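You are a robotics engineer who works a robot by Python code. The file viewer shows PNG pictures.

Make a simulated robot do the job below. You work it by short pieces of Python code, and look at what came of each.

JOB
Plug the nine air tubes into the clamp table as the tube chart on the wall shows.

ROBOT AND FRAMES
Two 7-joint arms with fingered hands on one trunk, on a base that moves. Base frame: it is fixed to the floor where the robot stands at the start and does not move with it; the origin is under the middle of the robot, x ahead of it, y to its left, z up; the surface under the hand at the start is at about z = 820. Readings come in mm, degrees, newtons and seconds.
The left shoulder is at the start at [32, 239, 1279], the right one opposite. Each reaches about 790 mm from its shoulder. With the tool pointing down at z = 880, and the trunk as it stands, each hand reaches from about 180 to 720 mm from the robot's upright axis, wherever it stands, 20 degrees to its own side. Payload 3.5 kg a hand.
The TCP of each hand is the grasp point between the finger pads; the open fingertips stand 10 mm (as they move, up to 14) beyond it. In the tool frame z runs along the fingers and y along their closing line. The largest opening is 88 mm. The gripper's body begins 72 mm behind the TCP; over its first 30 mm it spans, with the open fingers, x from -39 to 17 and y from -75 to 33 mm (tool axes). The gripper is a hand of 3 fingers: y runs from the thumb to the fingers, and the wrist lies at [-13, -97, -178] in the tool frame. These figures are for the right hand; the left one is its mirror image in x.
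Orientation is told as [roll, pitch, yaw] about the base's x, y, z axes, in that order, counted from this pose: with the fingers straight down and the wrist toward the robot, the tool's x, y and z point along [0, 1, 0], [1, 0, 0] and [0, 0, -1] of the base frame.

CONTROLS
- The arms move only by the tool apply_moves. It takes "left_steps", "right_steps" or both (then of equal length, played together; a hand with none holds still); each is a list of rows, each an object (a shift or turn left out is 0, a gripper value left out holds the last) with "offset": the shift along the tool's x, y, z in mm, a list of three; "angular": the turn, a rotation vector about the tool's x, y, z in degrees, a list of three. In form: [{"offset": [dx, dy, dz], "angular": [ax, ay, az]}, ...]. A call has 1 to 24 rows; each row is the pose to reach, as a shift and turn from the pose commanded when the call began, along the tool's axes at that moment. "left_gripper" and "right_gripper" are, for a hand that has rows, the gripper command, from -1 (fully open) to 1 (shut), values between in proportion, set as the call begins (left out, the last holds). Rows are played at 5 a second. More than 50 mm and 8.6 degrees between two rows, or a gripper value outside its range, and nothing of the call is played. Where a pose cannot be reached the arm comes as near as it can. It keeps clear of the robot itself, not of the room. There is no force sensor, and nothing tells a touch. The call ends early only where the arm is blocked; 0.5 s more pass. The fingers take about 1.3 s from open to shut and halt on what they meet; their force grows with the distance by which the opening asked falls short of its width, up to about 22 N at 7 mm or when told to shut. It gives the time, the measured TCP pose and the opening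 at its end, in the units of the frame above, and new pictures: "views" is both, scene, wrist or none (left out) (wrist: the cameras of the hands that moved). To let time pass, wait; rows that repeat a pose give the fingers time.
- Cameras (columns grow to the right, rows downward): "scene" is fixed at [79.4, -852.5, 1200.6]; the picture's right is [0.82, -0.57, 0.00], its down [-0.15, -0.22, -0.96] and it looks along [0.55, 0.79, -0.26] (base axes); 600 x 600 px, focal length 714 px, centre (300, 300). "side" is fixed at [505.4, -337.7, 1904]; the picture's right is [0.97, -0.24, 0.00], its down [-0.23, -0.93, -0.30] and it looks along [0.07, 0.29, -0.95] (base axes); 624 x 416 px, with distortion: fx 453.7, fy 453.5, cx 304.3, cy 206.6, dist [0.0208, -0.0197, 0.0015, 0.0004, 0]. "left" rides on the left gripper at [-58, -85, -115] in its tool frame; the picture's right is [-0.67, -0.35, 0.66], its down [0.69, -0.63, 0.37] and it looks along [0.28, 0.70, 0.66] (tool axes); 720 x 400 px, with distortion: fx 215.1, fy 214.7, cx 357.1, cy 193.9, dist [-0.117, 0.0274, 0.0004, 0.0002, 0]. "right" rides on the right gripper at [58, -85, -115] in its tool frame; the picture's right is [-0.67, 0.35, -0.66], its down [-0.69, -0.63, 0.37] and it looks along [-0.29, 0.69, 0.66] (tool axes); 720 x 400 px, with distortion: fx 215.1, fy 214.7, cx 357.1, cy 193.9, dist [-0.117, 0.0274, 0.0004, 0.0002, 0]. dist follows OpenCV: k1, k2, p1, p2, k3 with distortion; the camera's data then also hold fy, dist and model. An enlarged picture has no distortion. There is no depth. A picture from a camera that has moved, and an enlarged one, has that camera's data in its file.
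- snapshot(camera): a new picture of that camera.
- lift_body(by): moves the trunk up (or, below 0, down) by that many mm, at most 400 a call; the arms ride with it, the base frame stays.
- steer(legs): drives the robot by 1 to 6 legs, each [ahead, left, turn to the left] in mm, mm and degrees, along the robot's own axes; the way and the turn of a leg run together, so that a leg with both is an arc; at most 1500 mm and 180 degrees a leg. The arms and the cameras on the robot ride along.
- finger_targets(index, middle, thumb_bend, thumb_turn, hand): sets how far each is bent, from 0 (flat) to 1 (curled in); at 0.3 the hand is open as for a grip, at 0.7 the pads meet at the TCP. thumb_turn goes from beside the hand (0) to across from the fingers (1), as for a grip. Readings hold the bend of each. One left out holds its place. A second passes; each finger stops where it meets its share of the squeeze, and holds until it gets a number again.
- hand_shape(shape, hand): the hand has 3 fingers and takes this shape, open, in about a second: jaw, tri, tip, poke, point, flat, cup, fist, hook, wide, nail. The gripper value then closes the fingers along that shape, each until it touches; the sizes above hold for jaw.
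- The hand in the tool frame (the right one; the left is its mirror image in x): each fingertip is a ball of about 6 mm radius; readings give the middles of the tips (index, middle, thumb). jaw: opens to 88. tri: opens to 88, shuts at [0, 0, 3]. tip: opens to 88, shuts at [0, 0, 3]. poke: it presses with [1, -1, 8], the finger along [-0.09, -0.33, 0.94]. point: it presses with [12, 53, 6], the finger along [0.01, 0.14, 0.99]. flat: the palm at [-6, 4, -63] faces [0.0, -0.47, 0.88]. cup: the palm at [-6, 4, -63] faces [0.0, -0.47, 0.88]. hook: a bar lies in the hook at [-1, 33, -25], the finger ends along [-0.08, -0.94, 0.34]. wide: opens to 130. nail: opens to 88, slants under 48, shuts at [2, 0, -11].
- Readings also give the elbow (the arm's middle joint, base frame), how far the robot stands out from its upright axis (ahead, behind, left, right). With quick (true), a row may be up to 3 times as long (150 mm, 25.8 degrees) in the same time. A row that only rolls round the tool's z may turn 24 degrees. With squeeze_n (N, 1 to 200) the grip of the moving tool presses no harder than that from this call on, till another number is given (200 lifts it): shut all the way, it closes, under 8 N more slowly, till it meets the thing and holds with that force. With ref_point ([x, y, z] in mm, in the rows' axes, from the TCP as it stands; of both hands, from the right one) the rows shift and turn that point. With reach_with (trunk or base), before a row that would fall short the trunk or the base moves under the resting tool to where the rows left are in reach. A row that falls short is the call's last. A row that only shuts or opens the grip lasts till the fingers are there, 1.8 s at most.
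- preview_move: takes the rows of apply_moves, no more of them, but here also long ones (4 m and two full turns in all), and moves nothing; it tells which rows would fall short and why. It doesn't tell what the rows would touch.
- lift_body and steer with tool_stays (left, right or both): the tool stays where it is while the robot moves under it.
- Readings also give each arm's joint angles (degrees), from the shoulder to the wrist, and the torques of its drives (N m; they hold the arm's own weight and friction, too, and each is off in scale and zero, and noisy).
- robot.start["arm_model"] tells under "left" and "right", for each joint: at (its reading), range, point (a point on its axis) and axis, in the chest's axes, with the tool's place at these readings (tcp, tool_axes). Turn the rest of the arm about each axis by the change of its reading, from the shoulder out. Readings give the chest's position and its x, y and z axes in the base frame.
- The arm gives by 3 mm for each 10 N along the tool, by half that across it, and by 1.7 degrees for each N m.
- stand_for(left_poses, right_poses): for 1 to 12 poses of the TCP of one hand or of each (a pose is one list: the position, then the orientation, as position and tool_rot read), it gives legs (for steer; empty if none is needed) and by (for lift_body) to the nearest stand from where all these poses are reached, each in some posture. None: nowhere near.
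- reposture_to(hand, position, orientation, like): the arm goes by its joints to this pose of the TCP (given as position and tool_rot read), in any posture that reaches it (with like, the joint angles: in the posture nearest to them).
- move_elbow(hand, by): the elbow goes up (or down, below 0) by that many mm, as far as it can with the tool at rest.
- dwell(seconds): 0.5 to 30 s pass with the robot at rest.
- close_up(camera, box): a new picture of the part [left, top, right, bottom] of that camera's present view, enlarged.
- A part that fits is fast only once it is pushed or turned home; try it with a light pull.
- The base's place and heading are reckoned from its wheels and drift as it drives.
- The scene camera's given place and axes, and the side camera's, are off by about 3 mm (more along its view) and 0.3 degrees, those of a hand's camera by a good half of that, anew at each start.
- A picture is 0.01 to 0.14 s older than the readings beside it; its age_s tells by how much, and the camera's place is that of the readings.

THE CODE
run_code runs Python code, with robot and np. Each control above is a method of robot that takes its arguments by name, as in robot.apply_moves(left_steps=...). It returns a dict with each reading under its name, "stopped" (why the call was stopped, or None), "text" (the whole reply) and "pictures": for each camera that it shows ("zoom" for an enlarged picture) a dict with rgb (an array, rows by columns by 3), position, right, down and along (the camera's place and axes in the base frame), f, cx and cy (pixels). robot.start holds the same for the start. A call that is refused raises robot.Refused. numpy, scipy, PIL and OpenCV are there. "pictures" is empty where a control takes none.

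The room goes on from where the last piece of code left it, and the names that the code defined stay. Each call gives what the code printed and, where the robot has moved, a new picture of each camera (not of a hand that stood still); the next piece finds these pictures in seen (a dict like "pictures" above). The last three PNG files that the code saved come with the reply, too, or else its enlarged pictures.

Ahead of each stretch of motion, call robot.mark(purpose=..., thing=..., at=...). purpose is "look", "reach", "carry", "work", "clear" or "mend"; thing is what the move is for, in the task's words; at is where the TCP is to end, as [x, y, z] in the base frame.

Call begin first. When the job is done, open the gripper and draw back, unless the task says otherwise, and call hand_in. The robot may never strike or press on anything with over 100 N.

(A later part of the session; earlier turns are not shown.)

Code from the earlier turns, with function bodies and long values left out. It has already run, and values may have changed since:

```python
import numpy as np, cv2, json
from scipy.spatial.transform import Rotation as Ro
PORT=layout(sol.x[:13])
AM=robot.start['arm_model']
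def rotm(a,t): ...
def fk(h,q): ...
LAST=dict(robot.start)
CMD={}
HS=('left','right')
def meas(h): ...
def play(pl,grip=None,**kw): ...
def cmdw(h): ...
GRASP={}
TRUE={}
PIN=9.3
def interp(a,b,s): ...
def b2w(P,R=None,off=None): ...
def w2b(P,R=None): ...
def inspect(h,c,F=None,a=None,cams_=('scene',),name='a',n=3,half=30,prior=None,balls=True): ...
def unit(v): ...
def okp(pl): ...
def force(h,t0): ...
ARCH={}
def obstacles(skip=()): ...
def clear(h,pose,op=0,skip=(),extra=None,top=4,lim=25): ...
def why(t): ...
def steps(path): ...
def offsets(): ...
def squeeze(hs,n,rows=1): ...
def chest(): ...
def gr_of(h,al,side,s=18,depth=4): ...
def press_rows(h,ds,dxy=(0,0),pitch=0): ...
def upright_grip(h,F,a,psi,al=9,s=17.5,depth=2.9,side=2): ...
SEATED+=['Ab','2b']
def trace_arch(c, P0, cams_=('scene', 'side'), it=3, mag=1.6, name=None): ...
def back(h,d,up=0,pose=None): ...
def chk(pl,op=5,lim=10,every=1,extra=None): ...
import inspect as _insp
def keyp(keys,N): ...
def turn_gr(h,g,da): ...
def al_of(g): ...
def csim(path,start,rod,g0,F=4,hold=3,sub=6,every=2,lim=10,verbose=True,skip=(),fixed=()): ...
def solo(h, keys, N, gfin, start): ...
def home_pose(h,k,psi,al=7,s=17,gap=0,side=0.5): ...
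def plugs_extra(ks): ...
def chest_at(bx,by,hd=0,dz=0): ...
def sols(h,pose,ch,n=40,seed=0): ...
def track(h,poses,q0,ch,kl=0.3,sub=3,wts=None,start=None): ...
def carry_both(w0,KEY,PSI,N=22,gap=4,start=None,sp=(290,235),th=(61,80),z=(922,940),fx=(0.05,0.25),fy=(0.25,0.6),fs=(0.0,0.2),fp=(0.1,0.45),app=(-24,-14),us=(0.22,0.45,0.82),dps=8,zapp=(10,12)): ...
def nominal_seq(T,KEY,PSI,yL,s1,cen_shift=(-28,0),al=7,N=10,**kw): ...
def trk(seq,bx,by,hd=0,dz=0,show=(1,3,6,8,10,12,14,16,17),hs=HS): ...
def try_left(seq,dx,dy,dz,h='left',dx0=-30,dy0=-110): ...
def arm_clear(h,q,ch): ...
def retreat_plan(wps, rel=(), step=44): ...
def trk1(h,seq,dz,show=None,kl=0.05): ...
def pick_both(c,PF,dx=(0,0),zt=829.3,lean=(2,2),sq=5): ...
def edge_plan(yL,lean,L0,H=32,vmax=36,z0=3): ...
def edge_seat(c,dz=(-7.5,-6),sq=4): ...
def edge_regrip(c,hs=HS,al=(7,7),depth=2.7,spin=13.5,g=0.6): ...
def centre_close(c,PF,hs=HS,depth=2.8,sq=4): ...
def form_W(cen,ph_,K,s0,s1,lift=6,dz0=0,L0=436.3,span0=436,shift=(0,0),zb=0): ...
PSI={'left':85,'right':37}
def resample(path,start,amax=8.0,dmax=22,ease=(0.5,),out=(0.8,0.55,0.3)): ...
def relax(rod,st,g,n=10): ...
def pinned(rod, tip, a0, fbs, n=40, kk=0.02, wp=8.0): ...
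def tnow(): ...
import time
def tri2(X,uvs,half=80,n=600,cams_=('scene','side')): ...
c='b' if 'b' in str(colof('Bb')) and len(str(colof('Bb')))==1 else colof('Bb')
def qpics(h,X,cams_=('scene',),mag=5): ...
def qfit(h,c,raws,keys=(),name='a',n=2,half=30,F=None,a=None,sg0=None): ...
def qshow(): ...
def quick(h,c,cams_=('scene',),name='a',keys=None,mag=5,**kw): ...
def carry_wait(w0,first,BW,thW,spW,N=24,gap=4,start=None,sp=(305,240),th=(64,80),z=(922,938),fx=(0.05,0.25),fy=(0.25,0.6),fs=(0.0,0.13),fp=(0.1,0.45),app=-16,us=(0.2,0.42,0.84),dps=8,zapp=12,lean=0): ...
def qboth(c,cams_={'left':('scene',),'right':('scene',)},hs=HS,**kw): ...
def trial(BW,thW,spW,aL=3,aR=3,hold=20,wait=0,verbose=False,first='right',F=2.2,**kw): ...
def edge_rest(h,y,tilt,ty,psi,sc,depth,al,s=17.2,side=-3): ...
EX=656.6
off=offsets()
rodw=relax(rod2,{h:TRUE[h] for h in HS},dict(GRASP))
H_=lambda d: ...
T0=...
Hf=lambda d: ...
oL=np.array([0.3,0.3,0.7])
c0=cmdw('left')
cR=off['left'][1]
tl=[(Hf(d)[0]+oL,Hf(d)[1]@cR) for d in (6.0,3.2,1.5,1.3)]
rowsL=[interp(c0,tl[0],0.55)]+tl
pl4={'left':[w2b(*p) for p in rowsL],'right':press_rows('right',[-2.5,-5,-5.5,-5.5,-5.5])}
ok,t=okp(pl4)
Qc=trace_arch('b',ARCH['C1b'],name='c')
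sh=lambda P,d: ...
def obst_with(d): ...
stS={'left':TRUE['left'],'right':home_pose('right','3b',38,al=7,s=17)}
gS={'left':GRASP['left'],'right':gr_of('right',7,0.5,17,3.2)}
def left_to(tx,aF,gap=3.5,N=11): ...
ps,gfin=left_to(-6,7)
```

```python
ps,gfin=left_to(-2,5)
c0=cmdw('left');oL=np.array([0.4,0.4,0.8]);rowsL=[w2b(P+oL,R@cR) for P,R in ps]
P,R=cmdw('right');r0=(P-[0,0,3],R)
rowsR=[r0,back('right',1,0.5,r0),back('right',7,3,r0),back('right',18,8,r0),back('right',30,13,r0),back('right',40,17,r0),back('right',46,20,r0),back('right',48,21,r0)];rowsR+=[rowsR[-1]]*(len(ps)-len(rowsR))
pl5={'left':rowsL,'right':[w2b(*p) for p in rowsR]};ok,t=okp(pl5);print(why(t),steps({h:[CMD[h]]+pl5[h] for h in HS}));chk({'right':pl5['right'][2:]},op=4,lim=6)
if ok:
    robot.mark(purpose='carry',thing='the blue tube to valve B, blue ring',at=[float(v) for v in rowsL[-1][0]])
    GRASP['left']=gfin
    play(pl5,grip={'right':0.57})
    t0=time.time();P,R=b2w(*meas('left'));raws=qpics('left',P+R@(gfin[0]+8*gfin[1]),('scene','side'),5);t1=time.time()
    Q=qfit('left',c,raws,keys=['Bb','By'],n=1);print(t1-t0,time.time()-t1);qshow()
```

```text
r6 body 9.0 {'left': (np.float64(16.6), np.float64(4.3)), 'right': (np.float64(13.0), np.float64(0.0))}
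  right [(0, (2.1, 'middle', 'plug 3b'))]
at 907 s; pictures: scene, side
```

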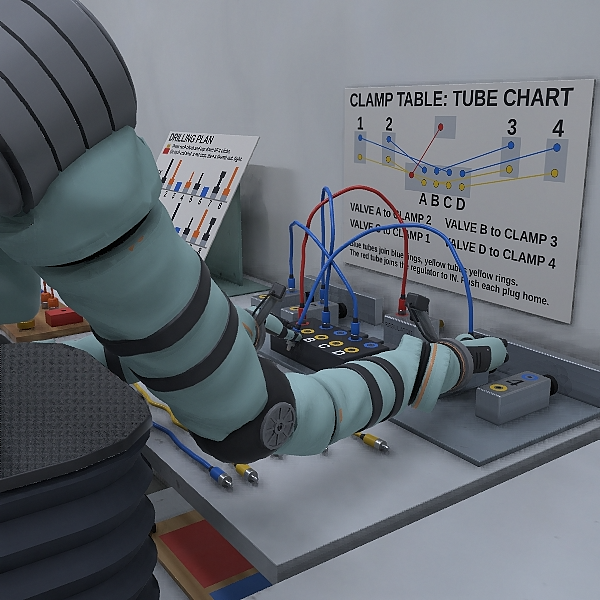

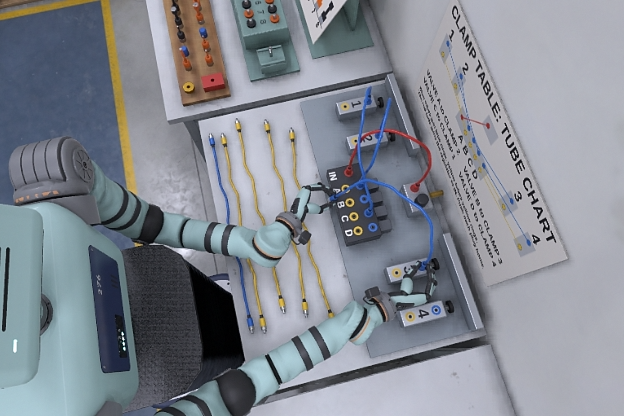

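```python
print(t)
for h in HS: print(h,okp({h:pl5[h]})[1],LAST[h+'_elbow'],LAST[h+'_joints'] if h+'_joints' in LAST else [k for k in LAST if h in k])
```

```text
left hand would fall short: row 6, 7, 8, 9, 10, 11 (row 6: the arm would meet the robot's body; short by 9.0 mm and 2.0 degrees; another posture of the arm reaches the last pose; with reach_with the robot looks for a place from which the rows are in reach)
left left hand would fall short: row 6, 7, 8, 9, 10, 11 (row 6: the arm would meet the robot's body; short by 9.0 mm and 2.0 degrees; another posture of the arm reaches the last pose; with reach_with the robot looks for a place from which the rows are in reach) [217.4, 16.9, 910.4] ['left_position', 'left_tool_rot', 'left_opening', 'left_shape', 'left_bend', 'left_fingertips', 'left_joint angles', 'left_joint torques', 'left_elbow', 'trunk travel left (down, up)', "left joints allow a turn about the tool's z of"]
right every row is in reach [344.7, -381.4, 966.4] ['right_position', 'right_tool_rot', 'right_opening', 'right_shape', 'right_bend', 'right_fingertips', 'right_joint angles', 'right_joint torques', 'right_elbow', "right joints allow a turn about the tool's z of"]
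at 907 s; pictures: scene, side
```

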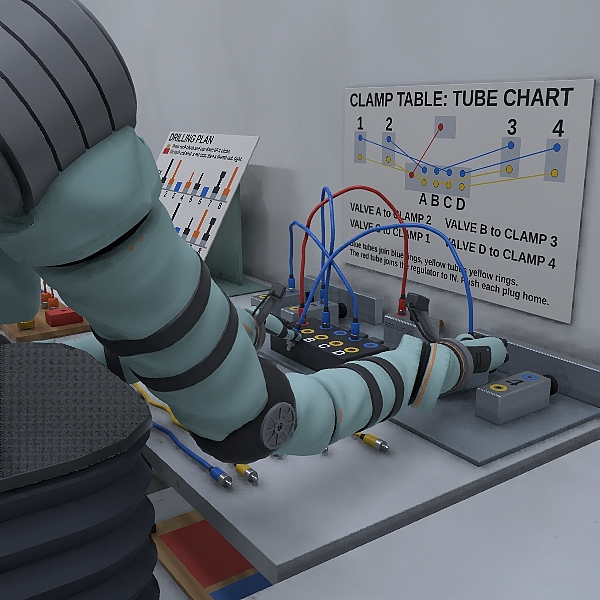

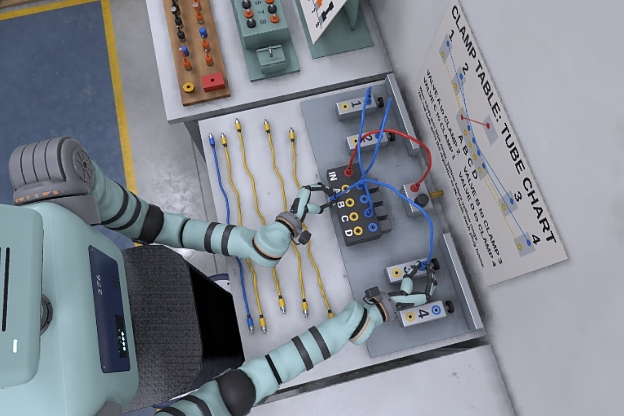

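```python
print(LAST['left_joint angles'])
def left_to(tx,aF,gap=3.5,N=11,t1=0.33,t2=0.12,p1=82,p2=83,pE=85,x1=668,z1=919):
    gfin=turn_gr('left',GRASP['left'],aF-al_of(GRASP['left']));aE=unit(np.array([np.tan(np.radians(tx)),-0.02,1]));BE=PORT['Bb']+[0,0,gap]+(PIN+34)*aE
    return solo('left',[(0.10,(655.5,-20.5,893),(0.40,-0.11,0.9),85),(0.42,(x1,-27,z1),(t1,-0.1,1),p1),(0.75,BE+[-22,2,6],(t2,-0.04,1),p2),(1,BE,aE,pE)],N,gfin,TRUE['left']),gfin
for kw in (dict(),dict(p1=78,p2=80,pE=83),dict(t1=0.4,t2=0.22),dict(t1=0.4,t2=0.22,p1=78,p2=80,pE=83),dict(t1=0.2,t2=0.05,p1=74,p2=78,pE=83)):
    ps,gfin=left_to(-2,5,**kw);rl=[w2b(P+oL,R@cR) for P,R in ps];e_=(ps[-1][0]+oL-[0,0,24],rotm(unit(np.cross([0,0,1.],ps[-1][1][:,2])),np.radians(3))@ps[-1][1]@cR)
    print(kw,why(okp({'left':rl+[w2b(*e_)]})[1]),[c_[0] for c_ in [clear('left',p,op=1,top=1,lim=7) for p in ps[3:]] if c_])
```

```text
[9.6, -1.3, -22.9, 95.8, -43.7, -80.7, 162.0]
{} r9 joint 7 a 12.0 [(6.4, 'middle', 'plug Ab')]
{'p1': 78, 'p2': 80, 'pE': 83} r9 joint 7 a 8.0 [(5.7, 'middle', 'plug Ab')]
{'t1': 0.4, 't2': 0.22} r9 body 4.0 [(6.4, 'middle', 'plug Ab')]
{'t1': 0.4, 't2': 0.22, 'p1': 78, 'p2': 80, 'pE': 83} r10 joint 7 a 10.0 [(5.7, 'middle', 'plug Ab')]
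{'t1': 0.2, 't2': 0.05, 'p1': 74, 'p2': 78, 'pE': 83} r8 body 3.0 [(5.7, 'middle', 'plug Ab')]
at 907 s; pictures: scene, side
```

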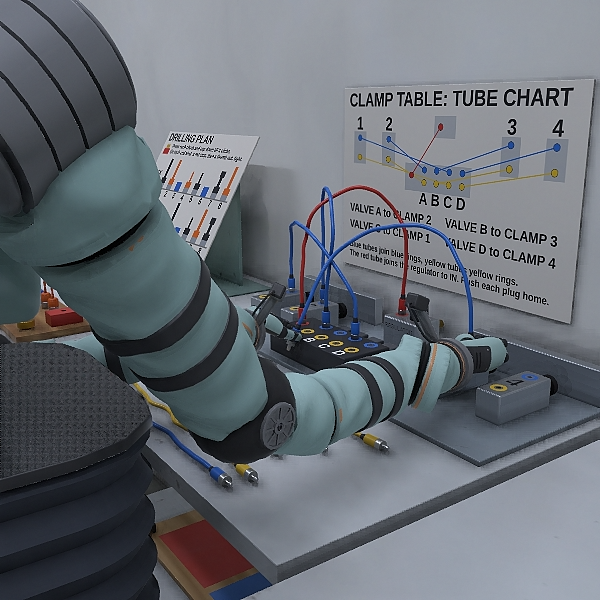

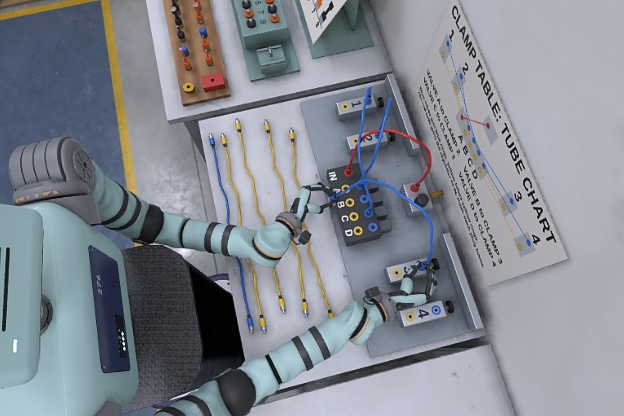

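```python
print(np.array(AM['left']['range']).tolist());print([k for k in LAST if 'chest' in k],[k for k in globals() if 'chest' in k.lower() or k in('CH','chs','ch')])
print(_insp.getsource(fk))
ch=(np.array(LAST['chest_position'],float),np.array(LAST['chest_axes'],float).T) if 'chest_position' in LAST else None
print(LAST.keys())
```

```text
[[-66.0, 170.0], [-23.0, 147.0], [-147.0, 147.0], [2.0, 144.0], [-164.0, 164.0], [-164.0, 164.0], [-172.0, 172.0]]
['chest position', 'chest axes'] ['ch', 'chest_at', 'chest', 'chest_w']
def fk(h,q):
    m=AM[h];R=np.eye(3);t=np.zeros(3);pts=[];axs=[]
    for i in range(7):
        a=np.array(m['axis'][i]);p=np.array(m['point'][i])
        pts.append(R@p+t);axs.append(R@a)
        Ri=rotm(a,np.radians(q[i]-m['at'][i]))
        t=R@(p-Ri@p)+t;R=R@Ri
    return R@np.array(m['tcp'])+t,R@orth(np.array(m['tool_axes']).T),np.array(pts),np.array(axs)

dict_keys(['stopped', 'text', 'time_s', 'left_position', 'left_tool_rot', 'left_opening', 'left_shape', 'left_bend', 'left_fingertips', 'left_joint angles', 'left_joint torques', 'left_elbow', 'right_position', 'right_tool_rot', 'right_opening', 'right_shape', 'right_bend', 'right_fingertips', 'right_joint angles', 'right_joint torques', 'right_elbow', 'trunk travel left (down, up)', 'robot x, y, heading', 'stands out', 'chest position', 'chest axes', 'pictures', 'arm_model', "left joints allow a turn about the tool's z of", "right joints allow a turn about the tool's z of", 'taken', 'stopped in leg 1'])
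at 907 s; pictures: none, as the robot has not moved
```

```python
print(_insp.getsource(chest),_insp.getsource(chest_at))
ch=chest()
def family(h,pose,n=80,seed=0,ch=None):
    cp,cR_=ch or chest();lim=np.array(AM[h]['range']);rg=np.random.default_rng(seed);Pc=cR_.T@(pose[0]-cp);Rc=cR_.T@pose[1];out=[]
    for k in range(n):
        q=rg.uniform(lim[:,0]*0.8,lim[:,1]*0.8)
        for it in range(60):
            p,r,pts,axs=fk(h,q);e=np.r_[(Pc-p)/200,Ro.from_matrix(Rc@r.T).as_rotvec()]
            if np.linalg.norm(e)<2e-3: break
            J=np.vstack([np.cross(axs,p-pts).T/200,axs.T]);dq=J.T@np.linalg.solve(J@J.T+0.02*np.eye(6),e);q=q+np.degrees(dq*min(1,0.5/np.abs(dq).max()));q[:4]=np.clip(q[:4],lim[:4,0],lim[:4,1])
        else: continue
        q=(q+180)%360-180;out.append((q,cR_@pts[3]+cp))
    return out
ps,gfin=left_to(-2,5)
for nm,pose in (('now',CMD['left']),('Bb',w2b(ps[-1][0]+oL,ps[-1][1]@cR))):
    fam=family('left',pose);print(nm,len(fam))
    for br in (-1,1):
        f=sorted([x for x in fam if np.sign(x[0][5])==br],key=lambda x:x[0][2])
        for q,e in f[::max(1,len(f)//9)]: print('  ',q.round().astype(int).tolist(),e.round())
```

```text
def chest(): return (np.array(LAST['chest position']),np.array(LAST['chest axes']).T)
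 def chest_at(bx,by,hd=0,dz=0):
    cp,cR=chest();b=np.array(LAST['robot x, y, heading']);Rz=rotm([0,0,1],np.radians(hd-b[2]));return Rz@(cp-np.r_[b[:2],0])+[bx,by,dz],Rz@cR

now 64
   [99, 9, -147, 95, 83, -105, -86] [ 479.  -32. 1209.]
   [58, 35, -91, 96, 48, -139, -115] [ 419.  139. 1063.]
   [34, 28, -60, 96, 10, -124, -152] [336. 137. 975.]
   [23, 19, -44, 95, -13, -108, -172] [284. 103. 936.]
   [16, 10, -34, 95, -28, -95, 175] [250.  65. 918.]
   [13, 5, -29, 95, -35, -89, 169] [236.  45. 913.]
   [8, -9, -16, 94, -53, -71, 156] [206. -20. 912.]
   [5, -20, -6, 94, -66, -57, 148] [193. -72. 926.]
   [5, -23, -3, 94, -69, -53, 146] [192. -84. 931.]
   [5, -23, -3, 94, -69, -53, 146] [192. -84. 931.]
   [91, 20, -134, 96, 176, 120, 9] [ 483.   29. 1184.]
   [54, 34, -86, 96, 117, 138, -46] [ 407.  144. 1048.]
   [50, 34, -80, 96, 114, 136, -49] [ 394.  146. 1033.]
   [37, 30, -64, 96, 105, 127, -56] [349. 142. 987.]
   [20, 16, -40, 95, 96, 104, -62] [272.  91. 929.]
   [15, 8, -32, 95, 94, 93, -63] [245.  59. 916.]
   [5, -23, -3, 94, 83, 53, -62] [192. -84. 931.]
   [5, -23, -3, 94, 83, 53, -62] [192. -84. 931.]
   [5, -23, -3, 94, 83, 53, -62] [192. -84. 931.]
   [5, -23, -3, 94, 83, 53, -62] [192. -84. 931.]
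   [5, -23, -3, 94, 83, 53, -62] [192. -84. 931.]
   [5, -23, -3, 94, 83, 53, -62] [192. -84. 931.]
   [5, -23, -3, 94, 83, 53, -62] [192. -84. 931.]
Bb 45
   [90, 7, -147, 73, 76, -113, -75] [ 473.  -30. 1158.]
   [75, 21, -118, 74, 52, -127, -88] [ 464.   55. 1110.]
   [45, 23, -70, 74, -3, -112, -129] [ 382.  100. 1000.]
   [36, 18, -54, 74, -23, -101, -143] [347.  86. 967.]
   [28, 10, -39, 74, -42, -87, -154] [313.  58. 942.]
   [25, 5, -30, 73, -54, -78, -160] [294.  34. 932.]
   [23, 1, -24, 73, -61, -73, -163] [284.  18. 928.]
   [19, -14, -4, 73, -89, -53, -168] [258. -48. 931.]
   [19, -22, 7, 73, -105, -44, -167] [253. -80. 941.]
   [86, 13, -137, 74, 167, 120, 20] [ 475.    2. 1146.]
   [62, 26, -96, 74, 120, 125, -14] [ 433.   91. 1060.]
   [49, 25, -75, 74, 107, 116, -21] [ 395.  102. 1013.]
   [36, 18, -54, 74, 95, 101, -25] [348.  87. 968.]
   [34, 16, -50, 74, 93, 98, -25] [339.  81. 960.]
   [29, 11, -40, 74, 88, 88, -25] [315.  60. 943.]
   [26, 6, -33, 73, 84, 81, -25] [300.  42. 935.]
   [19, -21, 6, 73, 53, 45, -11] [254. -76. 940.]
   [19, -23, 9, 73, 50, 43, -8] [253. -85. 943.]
at 907 s; pictures: none, as the robot has not moved
```

```python
print(LAST['trunk travel left (down, up)'],LAST['stands out'],LAST['chest position'],LAST['robot x, y, heading'])
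def swivel_scan(h,pose,q0,ch,span=(-40,40),n=17):
    # follow the self-motion (joint 3) from the posture nearest q0, joint 7 unwrapped
    cp,cR_=ch;Pc=cR_.T@(pose[0]-cp);Rc=cR_.T@pose[1];out=[];q=np.array(q0,float)
    def solve(q,q3):
        q=q.copy();q[2]=q3;idx=[0,1,3,4,5,6]
        for it in range(80):
            p,r,pts,axs=fk(h,q);e=np.r_[(Pc-p)/200,Ro.from_matrix(Rc@r.T).as_rotvec()]
            if np.linalg.norm(e)<1e-3: return q,cR_@pts[3]+cp,cR_@pts[5]+cp
            J=np.vstack([np.cross(axs,p-pts).T/200,axs.T])[:,idx];dq=J.T@np.linalg.solve(J@J.T+0.003*np.eye(6),e);q[idx]+=np.degrees(dq*min(1,0.15/np.abs(dq).max()))
        return None
    for q3 in np.linspace(q0[2]+span[0],q0[2]+span[1],n):
        r_=solve(np.array(q0,float),q3)
        if r_: out.append(r_)
    return out
q0=np.array(LAST['left_joint angles'])
for psi in (76,80,85):
    for al in (6,12,18,24):
        S_=swivel_scan('left',w2b(*home_pose('left','Bb',psi,al=al)),q0,chest(),(-15,15),4)
        print(psi,al,[(int(q[6]),int(q[5]),int(e[1]),int(e[2])) for q,e,w in S_],clear('left',home_pose('left','Bb',psi,al=al),op=1,top=2,lim=8))
```

```text
[-285.0, 170.0] [695.0, 258.0, 299.0, 310.0] [125.5, -204.4, 1208.9] [129.6, -209.2, 0.0]
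76 6 [(198, -73, 83, 937), (191, -63, 54, 925), (185, -53, 20, 919), (181, -43, -15, 920)] [(0.5, 'palm', 'valve'), (1.8, 'middle', 'valve')]
76 12 [(190, -76, 88, 940), (181, -66, 58, 926), (173, -56, 21, 919), (166, -45, -17, 920)] [(2.2, 'index', 'plug Ab'), (2.9, 'middle', 'valve')]
76 18 [(183, -80, 93, 944), (173, -71, 61, 928), (163, -60, 22, 920), (154, -50, -19, 921)] [(2.6, 'index', 'plug Ab'), (3.7, 'middle', 'valve')]
76 24 [(177, -85, 96, 949), (166, -76, 63, 932), (156, -67, 23, 923), (145, -56, -19, 923)] [(3.2, 'middle', 'plug Ab'), (3.7, 'index', 'tube A2b')]
80 6 [(201, -78, 71, 938), (194, -69, 43, 927), (188, -59, 10, 921), (185, -49, -24, 923)] [(0.8, 'palm', 'valve'), (1.8, 'middle', 'valve')]
80 12 [(193, -81, 76, 940), (184, -71, 46, 927), (177, -61, 11, 921), (171, -50, -26, 923)] [(2.9, 'middle', 'valve'), (3.7, 'index', 'plug Ab')]
80 18 [(186, -85, 80, 944), (176, -75, 49, 930), (167, -65, 12, 923), (160, -55, -27, 924)] [(3.7, 'middle', 'valve'), (3.9, 'index', 'plug Ab')]
80 24 [(181, -90, 83, 949), (170, -81, 51, 933), (160, -71, 12, 925), (151, -60, -28, 926)] [(4.3, 'index', 'plug Ab'), (4.7, 'middle', 'valve')]
85 6 [(204, -85, 55, 940), (197, -76, 29, 930), (192, -66, -1, 926), (189, -56, -33, 928)] [(1.1, 'palm', 'valve'), (1.8, 'middle', 'valve')]
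85 12 [(196, -87, 61, 942), (188, -78, 32, 931), (182, -68, 0, 926), (177, -58, -35, 928)] [(2.9, 'middle', 'valve'), (5.1, 'index', 'plug Ab')]
85 18 [(190, -91, 65, 946), (181, -82, 35, 933), (173, -71, 0, 927), (166, -61, -37, 929)] [(3.7, 'middle', 'valve'), (5.2, 'index', 'plug Ab')]
85 24 [(185, -96, 68, 951), (175, -87, 37, 936), (166, -77, 1, 930), (158, -66, -37, 931)] [(4.7, 'middle', 'valve'), (5.5, 'index', 'plug Ab')]
at 907 s; pictures: none, as the robot has not moved
```

```python
for dx,dy,dz in ((0,0,0),(0,0,-40),(0,0,-80),(-60,0,0),(-60,0,-40),(-60,-60,-40),(40,0,0),(40,0,-40)):
    chx=chest_at(129.6+dx,-209.2+dy,0,dz)
    S_=swivel_scan('left',w2b(*home_pose('left','Bb',80,al=10)),q0,chx,(-15,15),4)
    print((dx,dy,dz),[(int(q[6]),int(q[1]),int(q[3]),int(e[0]),int(e[1]-dy),int(e[2]),arm_clear('left',q,chx)[0]) for q,e,w in S_])
def reach_test(psi,al,dz=0,dx=0,dy=0):
    sh_=np.array([dx,dy,dz],float);c0=cmdw('left');hp=home_pose('left','Bb',psi,al=al)
    mid1=(c0[0]+[5,-3,30],c0[1]);seq=[c0,mid1,(hp[0]+[-25,0,20],interp(c0,hp,0.6)[1]),(hp[0]+[0,0,13],hp[1]),hp,(hp[0]-[0,0,12],hp[1])]
    return why(okp({'left':[w2b(P-sh_,R) for P,R in seq]})[1])
for dz in (0,-40,-80):
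    for psi in (77,81):
        print(dz,psi,[(al,reach_test(psi,al,dz)) for al in (8,12,16,20)])
```

```text
(0, 0, 0) [(195, 13, 79, 304, 74, 939, 39), (187, 6, 78, 282, 45, 927, 39), (181, -1, 78, 264, 10, 921, 39), (175, -9, 78, 252, -25, 923, 39)]
(0, 0, -40) [(190, 15, 87, 311, 86, 905, 35), (181, 7, 86, 286, 53, 889, 26), (172, -1, 86, 265, 12, 881, 24), (164, -10, 86, 250, -30, 884, 28)]
(0, 0, -80) [(187, 18, 93, 322, 96, 873, 7), (176, 9, 93, 296, 59, 853, -1), (165, 0, 93, 272, 14, 844, -2), (155, -11, 93, 255, -34, 846, 4)]
(-60, 0, 0) [(199, 11, 62, 295, 53, 968, 39), (193, 6, 61, 281, 34, 957, 39), (188, 0, 61, 268, 11, 950, 39), (184, -5, 61, 259, -12, 948, 39)]
(-60, 0, -40) [(193, 14, 71, 299, 68, 932, 39), (186, 8, 70, 282, 45, 918, 39), (179, 1, 70, 267, 17, 909, 39), (173, -5, 70, 255, -12, 906, 39)]
(-60, -60, -40) [(193, 22, 75, 290, 115, 937, 39), (185, 16, 75, 274, 91, 919, 39), (177, 9, 75, 260, 62, 906, 39), (170, 2, 75, 250, 30, 899, 37)]
(40, 0, 0) [(193, 13, 88, 308, 81, 925, 39), (184, 5, 87, 282, 45, 914, 39), (177, -4, 87, 261, 2, 911, 39), (171, -13, 87, 247, -41, 917, 39)]
(40, 0, -40) [(188, 15, 95, 316, 91, 890, 22), (177, 6, 95, 286, 50, 875, 17), (168, -4, 95, 262, 1, 871, 18), (159, -15, 94, 246, -51, 880, 26)]
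0 77 [(8, 'r5 body 13.0'), (12, 'ok'), (16, 'ok'), (20, 'ok')]
0 81 [(8, 'r4 body 12.0'), (12, 'r5 body 6.0'), (16, 'ok'), (20, 'ok')]
-40 77 [(8, 'ok'), (12, 'ok'), (16, 'ok'), (20, 'ok')]
-40 81 [(8, 'r6 body 10.0'), (12, 'ok'), (16, 'ok'), (20, 'ok')]
-80 77 [(8, 'ok'), (12, 'ok'), (16, 'ok'), (20, 'ok')]
-80 81 [(8, 'ok'), (12, 'ok'), (16, 'ok'), (20, 'ok')]
at 907 s; pictures: scene, side
```

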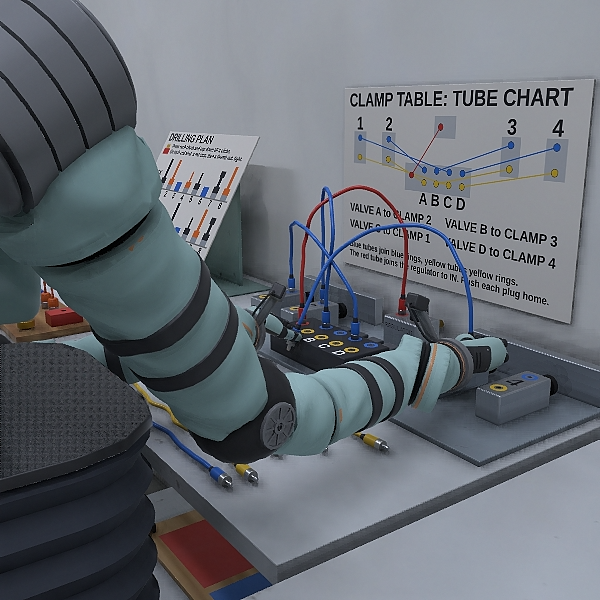

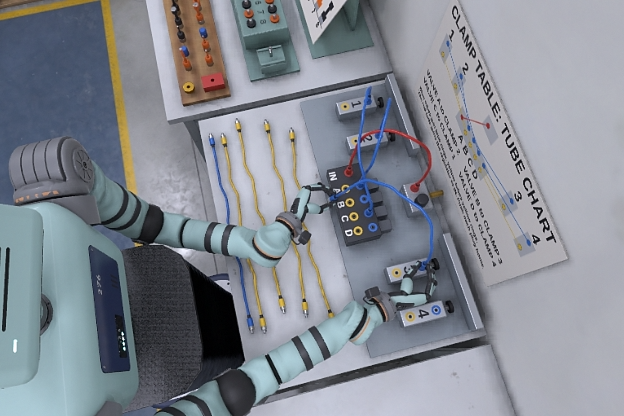

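```python
PSI['left']=77.5
def hand_at(psi,pitch_al,tipw,g):
    # hand pose that would hold an upright plug at angle pitch_al, placed so that the tip of grasp g is at tipw
    R=upright_grip('left',np.zeros(3),np.array([0,0,1.]),psi,al=pitch_al,side=side_end)[1];return np.array(tipw)-R@(g[0]-PIN*g[1]),R
side_end=0.0
gE=turn_gr('left',GRASP['left'],17.5-al_of(GRASP['left']));PE=hand_at(77.5,13.0,PORT['Bb']+[0,0,3.8],gE);t0_=TRUE['left']
def mk(P,u): return np.array(P,float),interp(t0_,PE,u)[1]
keys=[(0,t0_),(0.10,mk(t0_[0]+[-2.2,0,5],0.02)),(0.42,mk([662,-24,905],0.3)),(0.75,mk(PE[0]+[-21,4.5,6],0.8)),(1,PE)]
ps=keyp(keys,11)
for d in (0,6,10):
    rodS=relax(rodw,stS,gS,n=30);rodS.obst=obst_with(d)
    g3,rod3,o3=csim({'left':ps,'right':[stS['right']]*len(ps)},stS,rodS,gS,hold=25,sub=3,every=100,fixed=('right',),verbose=False)
    print(d,'a',[round(al_of(o['g']['left']),1) for o in o3[1::3]],' mom',[round(float(o['al']['left']),1) for o in o3[1::3]])
for i,p in enumerate(ps):
    g=o3[i]['g']['left'];F=p[0]+p[1]@g[0];a=p[1]@g[1];S_=np.arange(-9.3,25.1,1.);C=F+S_[:,None]*a;q=np.c_[EX-C[:,0],C[:,2]-867.4];d=np.linalg.norm(np.maximum(q,0),axis=1)-np.where(S_<0,np.minimum(2.2,S_+9.3),6.4)
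    print(i,(F-PIN*a).round(1),'plug %.1f'%d.min(),clear('left',p,op=1,top=2,lim=8))
rowsL=[w2b(P+oL,R@cR) for P,R in ps];pe=b2w(*rowsL[-1])
print(why(okp({'left':rowsL+[w2b(pe[0]+[1.5,0,-12],pe[1]),w2b(pe[0]+[2,0,-26],pe[1])]})[1]))
```

```text
0 a [1.8, 1.5, 3.5, 4.4, 4.6, 4.8, 4.9, 5.1, 5.3, 5.5, 5.7, 5.9]  mom [-1.2, -1.1, 10.8, 0.2, -0.3, -0.4, -0.4, -0.4, -0.4, -0.4, -0.4, -0.5]
6 a [1.7, 1.4, 2.7, 6.9, 10.3, 13.0, 15.3, 17.1, 18.7, 20.0, 21.1, 22.1]  mom [-1.2, -1.1, 9.3, 12.3, 8.3, 5.9, 3.9, 2.4, 1.1, -0.1, -1.0, -1.2]
10 a [1.7, 1.4, 2.2, 5.9, 8.8, 11.2, 13.2, 14.9, 16.3, 17.4, 18.4, 19.2]  mom [-1.2, -1.1, 7.9, 10.9, 7.3, 4.9, 3.5, 2.2, 1.0, 0.1, -0.6, -1.0]
0 [640.4 -16.1 852.4] plug 2.2 [(0.4, 'middle', 'valve'), (2.9, 'thumb', 'valve')]
1 [641.  -16.6 859.3] plug 4.7 [(4.4, 'middle', 'valve')]
2 [645.5 -18.6 869.5] plug 7.1 []
3 [652.1 -21.2 877.6] plug 10.7 []
4 [660.2 -23.7 878.9] plug 11.3 []
5 [673.1 -26.4 878.5] plug 11.0 []
6 [687.7 -29.3 878.1] plug 10.6 []
7 [699.8 -31.9 877.5] plug 10.0 []
8 [709.9 -34.2 875.3] plug 7.9 []
9 [716.8 -35.9 872.8] plug 5.4 [(5.5, 'middle', 'plug Ab'), (6.6, 'index', 'tube A2b')]
10 [720.5 -36.8 871.4] plug 4.0 [(3.6, 'middle', 'plug Ab'), (5.3, 'index', 'tube A2b')]
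ok
at 907 s; pictures: scene, side
```

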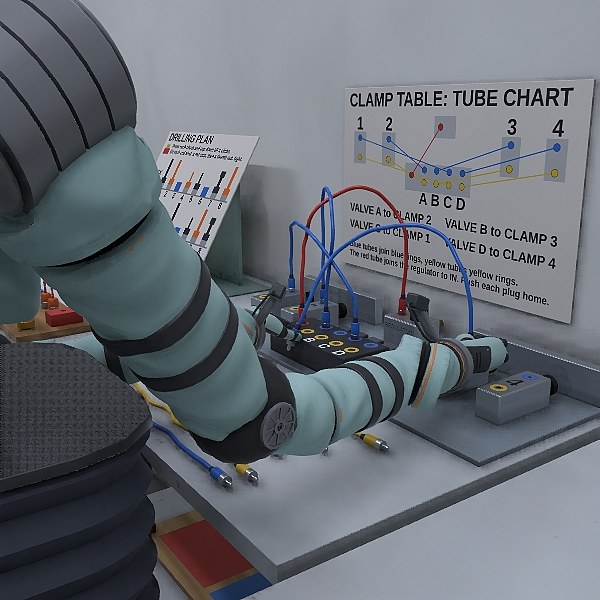

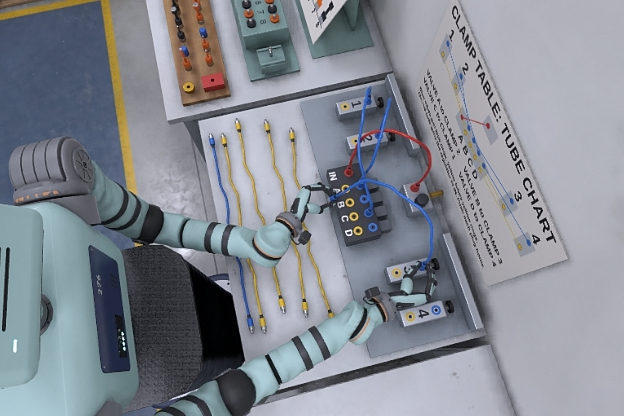

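```python
pl5={'left':rowsL,'right':[w2b(*p) for p in rowsR]};ok,t=okp(pl5);print(why(t),steps({h:[CMD[h]]+pl5[h] for h in HS}))
if ok:
    robot.mark(purpose='carry',thing='the blue tube to valve B, blue ring',at=[float(v) for v in rowsL[-1][0]])
    GRASP['left']=turn_gr('left',gE,-3)
    play(pl5,grip={'right':0.57})
    P,R=b2w(*meas('left'));Xq=P+R@(gE[0]+8*gE[1]);raw1=qpics('left',Xq,('scene',),5);raws=qpics('left',Xq,('scene','side'),5)
    Q=qfit('left',c,raws,keys=['Bb','By'],n=2);qshow()
```

```text
ok {'left': (np.float64(13.8), np.float64(2.7)), 'right': (np.float64(13.0), np.float64(0.0))}
  left score 67/80 rings 1 {'left': 28, 'scene': 20, 'side': 32} off [-0.1  0.1  0.1 -0.1 -0.  -0. ] sd [0.24 0.25 0.22 0.22 0.25]
    s 16.6 yz [-0.9  4.1] alpha 13.5 side 1.5 | tip [ 0.18 -0.09  3.38] tilt [0.1 1.4] open 8.1 t 909.8
at 910 s; pictures: scene, right, left, side, a.png
```

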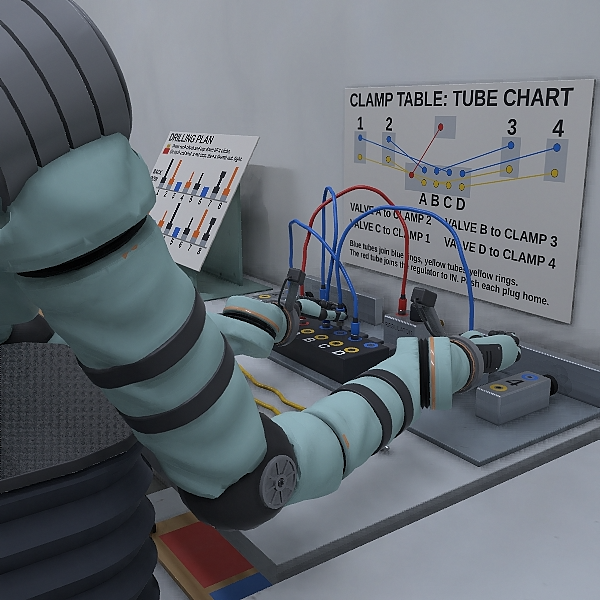

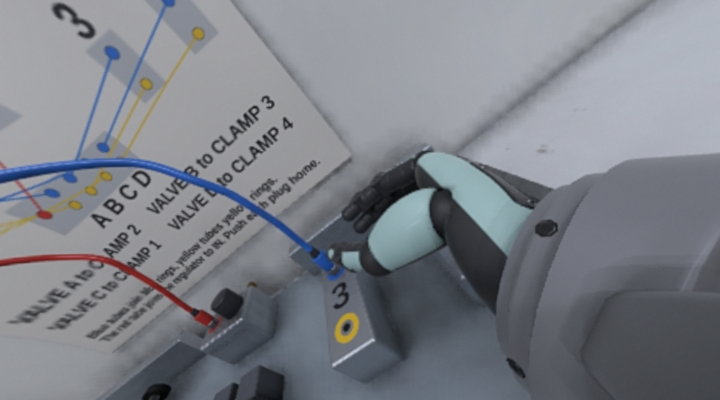

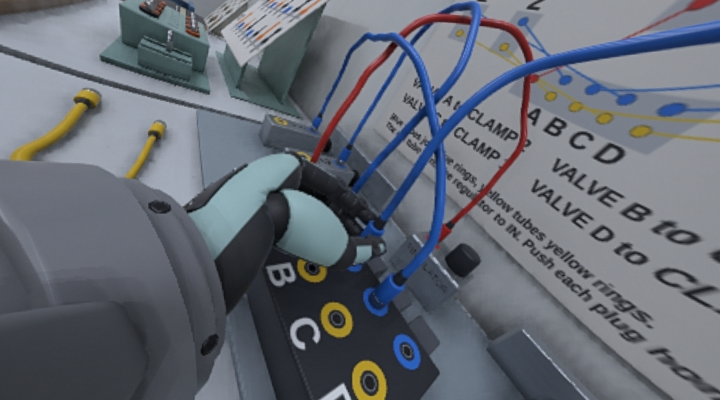

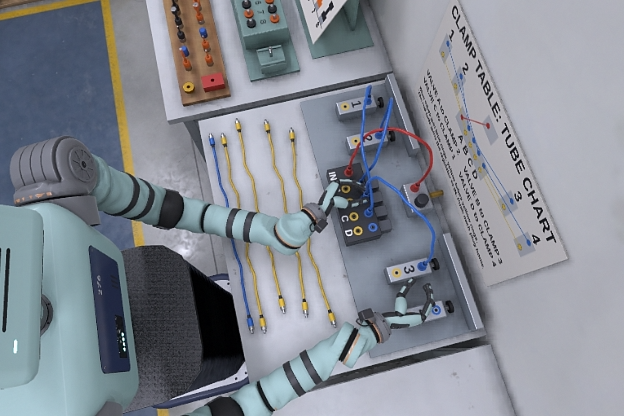

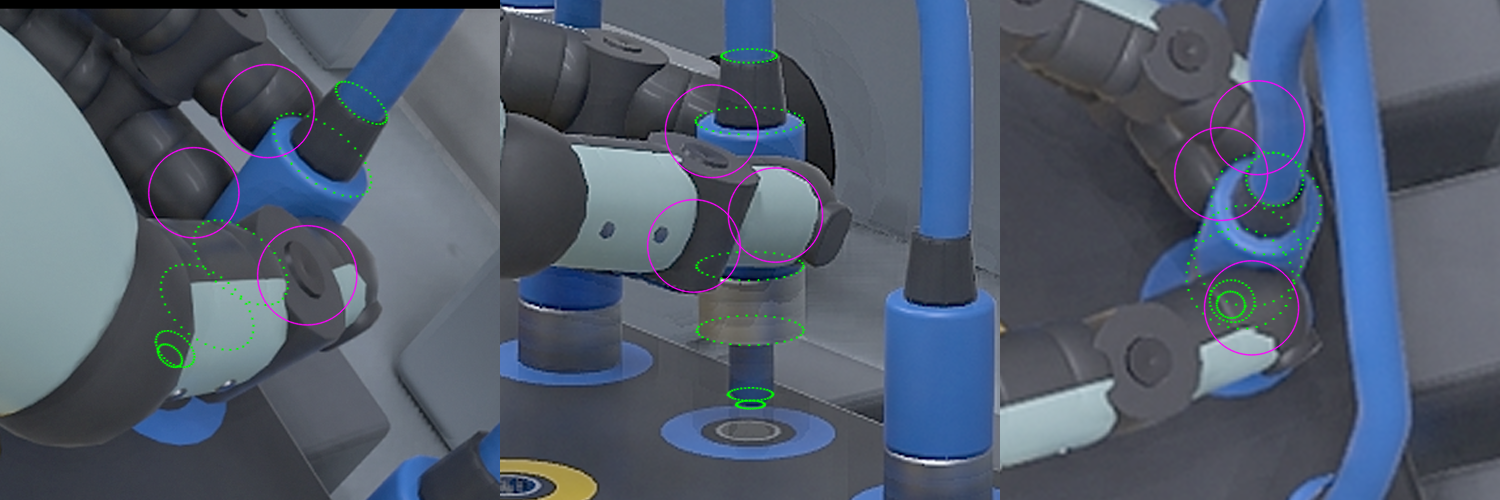

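```python
h='left';P,R=cmdw(h);T0[h]=np.array(LAST[h+'_joint torques'])
robot.mark(purpose='work',thing='plug into the blue ring of valve B',at=[float(v) for v in P-[0,0,8]])
play({h:[w2b(P+d,R) for d in np.array([[-0.7,0.15,-2.5],[-0.7,0.15,-6],[-0.4,0.1,-8]])]},squeeze_n=4)
Q=quick(h,c,cams_=('scene','side'),keys=['Bb','By']);qshow();print(force(h,T0[h]),LAST['left_joint angles'])
```

```text
left score 64/76 rings 1 {'left': 28, 'scene': 21, 'side': 27} off [-0.1  0.2  0.  -0.1 -0.  -0. ] sd [0.25 0.25 0.22 0.22 0.28]
    s 15.9 yz [-1.6  3.7] alpha 12.4 side 1.9 | tip [-1.5  -0.33 -2.12] tilt [1.1 1.4] open 8.1 t 910.8
[-0.8 -1.8 -3.5] [18.1, 0.9, -19.1, 84.4, -50.1, -61.1, 172.1]
at 911 s; pictures: scene, left, side, a.png
```

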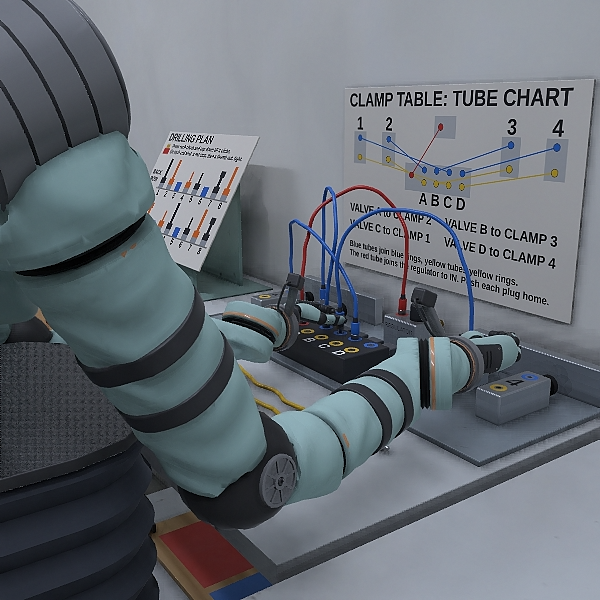

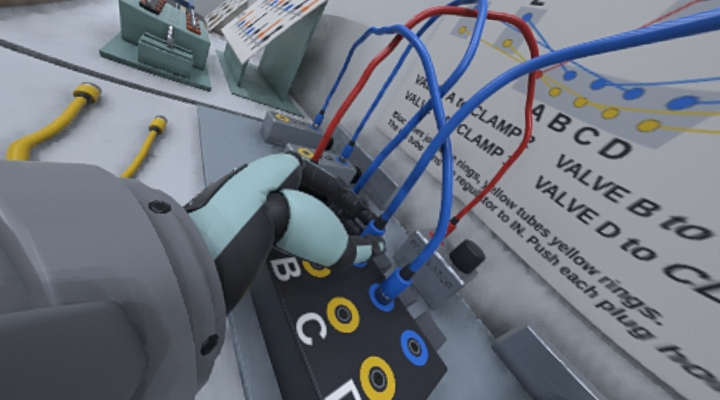

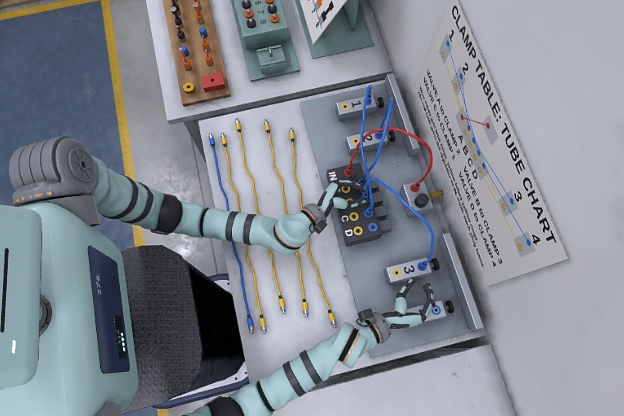

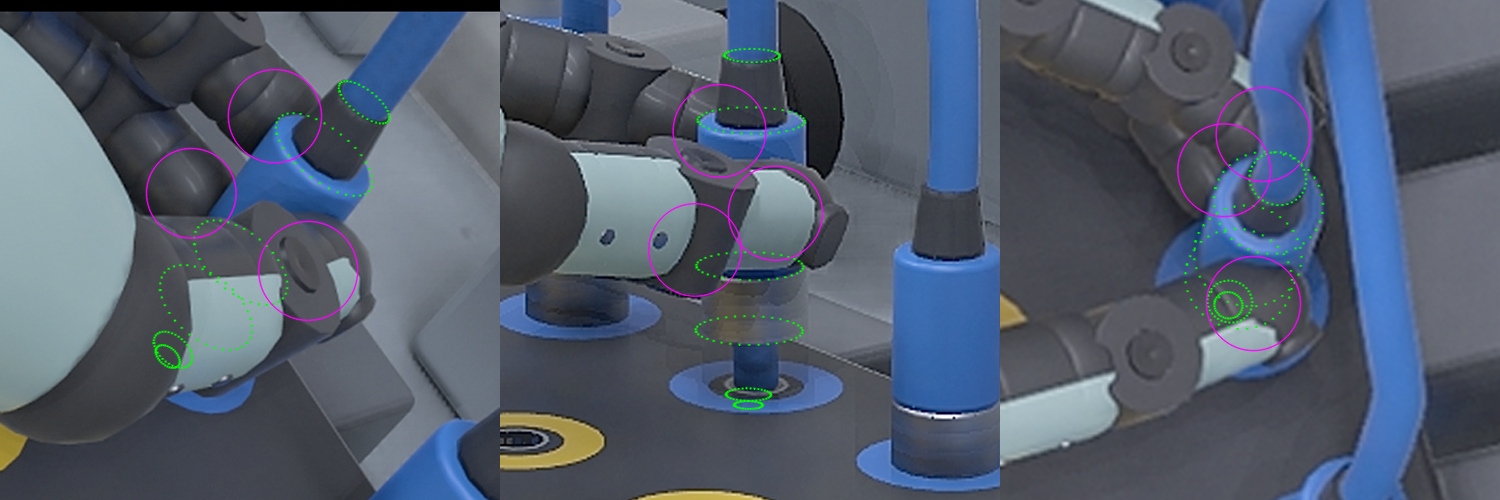

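```python
rows={h:press_rows(h,[4,8.5,12.5,15.5,17],dxy=(0.9,-0.2),pitch=1.5)};ok,t=okp(rows);print(why(t),np.degrees(np.arcsin(-b2w(*rows[h][-1])[1][2,2])))
if ok:
    robot.mark(purpose='work',thing='push the plug home in the blue ring of valve B',at=[float(v) for v in rows[h][-1][0]])
    squeeze((h,),19);play(rows)
    Q=quick(h,c,cams_=('scene','side'),keys=['Bb','By']);qshow();print(force(h,T0[h]),Q['F']-PORT['Bb'],LAST['left_joint angles'])
```

```text
ok 14.680874023564037
 squeeze 19 left open 6.1 tips [[-8.2, 8.7, 3.0], [9.8, 8.2, 2.5], [-0.8, -9.3, 2.2]] pos [718.5, -34.4, 889.7] [('left_bend', [0.67, 0.68, 0.67, 1.0])] time_s: 911.5
  left score 63/75 rings 0 {'left': 27, 'scene': 20, 'side': 28} off [ 0.2 -0.   0.   0.  -0.1 -0. ] sd [0.25 0.28 0.25 0.24 0.27]
    s 12.4 yz [-0.2  4.5] alpha 14.2 side 2.9 | tip [-0.38 -0.1  -9.3 ] tilt [0.6 2.8] open 6.1 t 913.1
[  1.1  -3.4 -18.9] [-0.29  0.35 -0.02] [18.0, -0.3, -17.7, 82.3, -51.7, -59.1, 171.8]
at 913 s; pictures: scene, left, side, a.png
```

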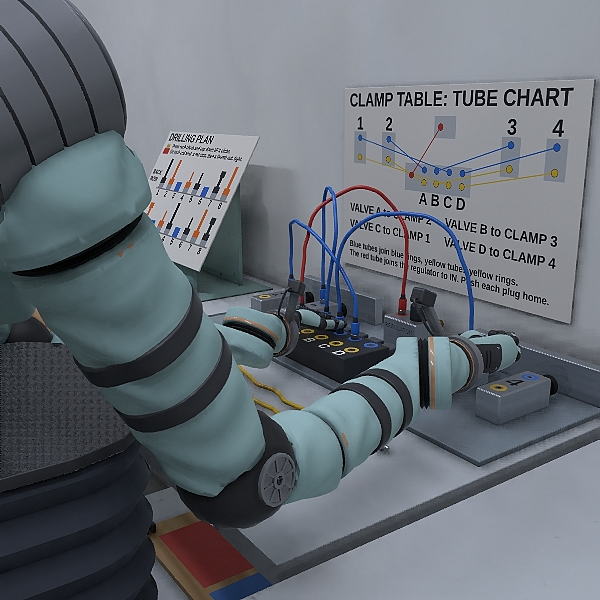

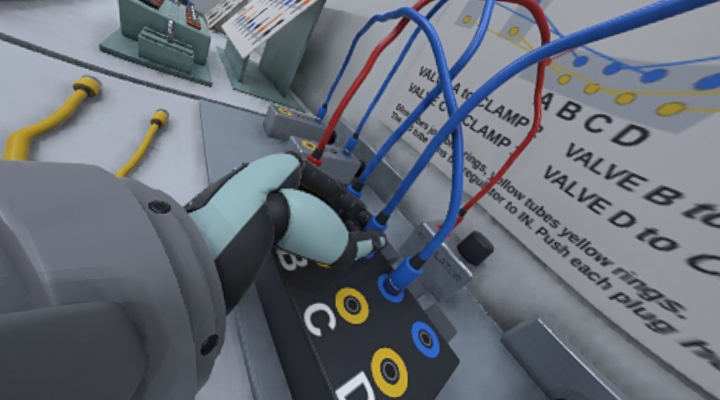

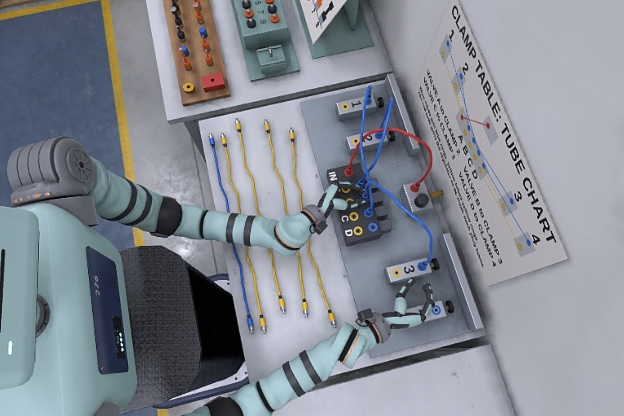

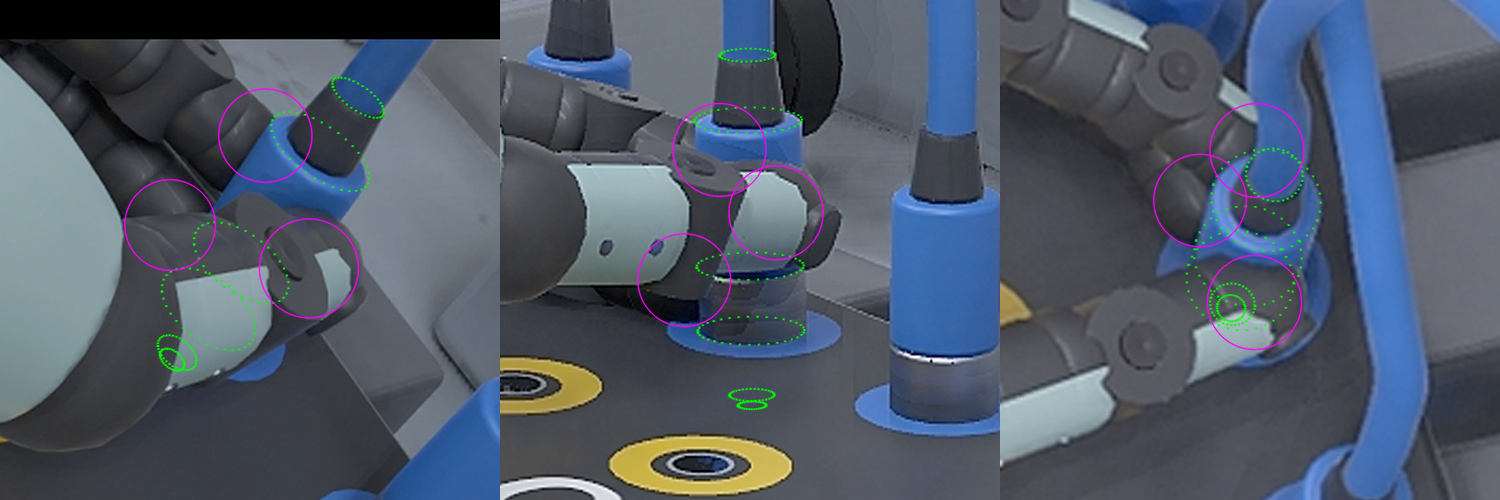

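```python
rows={h:press_rows(h,[-7,-14,-18.5,-20])};ok,t=okp(rows);print(why(t))
robot.mark(purpose='work',thing='light pull on the plug in valve B',at=[float(v) for v in rows[h][-1][0]])
play(rows);GRASP[h]=gr_of(h,13,2,19,4.2)
Q=quick(h,c,cams_=('scene','side'),keys=['Bb','By']);qshow();print(force(h,T0[h]),Q['F']-PORT['Bb'],offsets()[h][0])
```

```text
ok
  left score 62/79 rings 0 {'left': 25, 'scene': 27, 'side': 27} off [ 0.5 -0.7  0.   0.1 -0.   0. ] sd [0.26 0.26 0.25 0.2  0.26]
    s 19.7 yz [-0.3  4.8] alpha 13.2 side -3.3 | tip [-0.09  1.16 -8.09] tilt [ 1.3 -3.2] open 4.7 t 914.4
[-2.2  0.1 10.8] [0.11 0.64 1.19] [1.02 1.65 4.5 ]
at 914 s; pictures: scene, left, side, a.png
```

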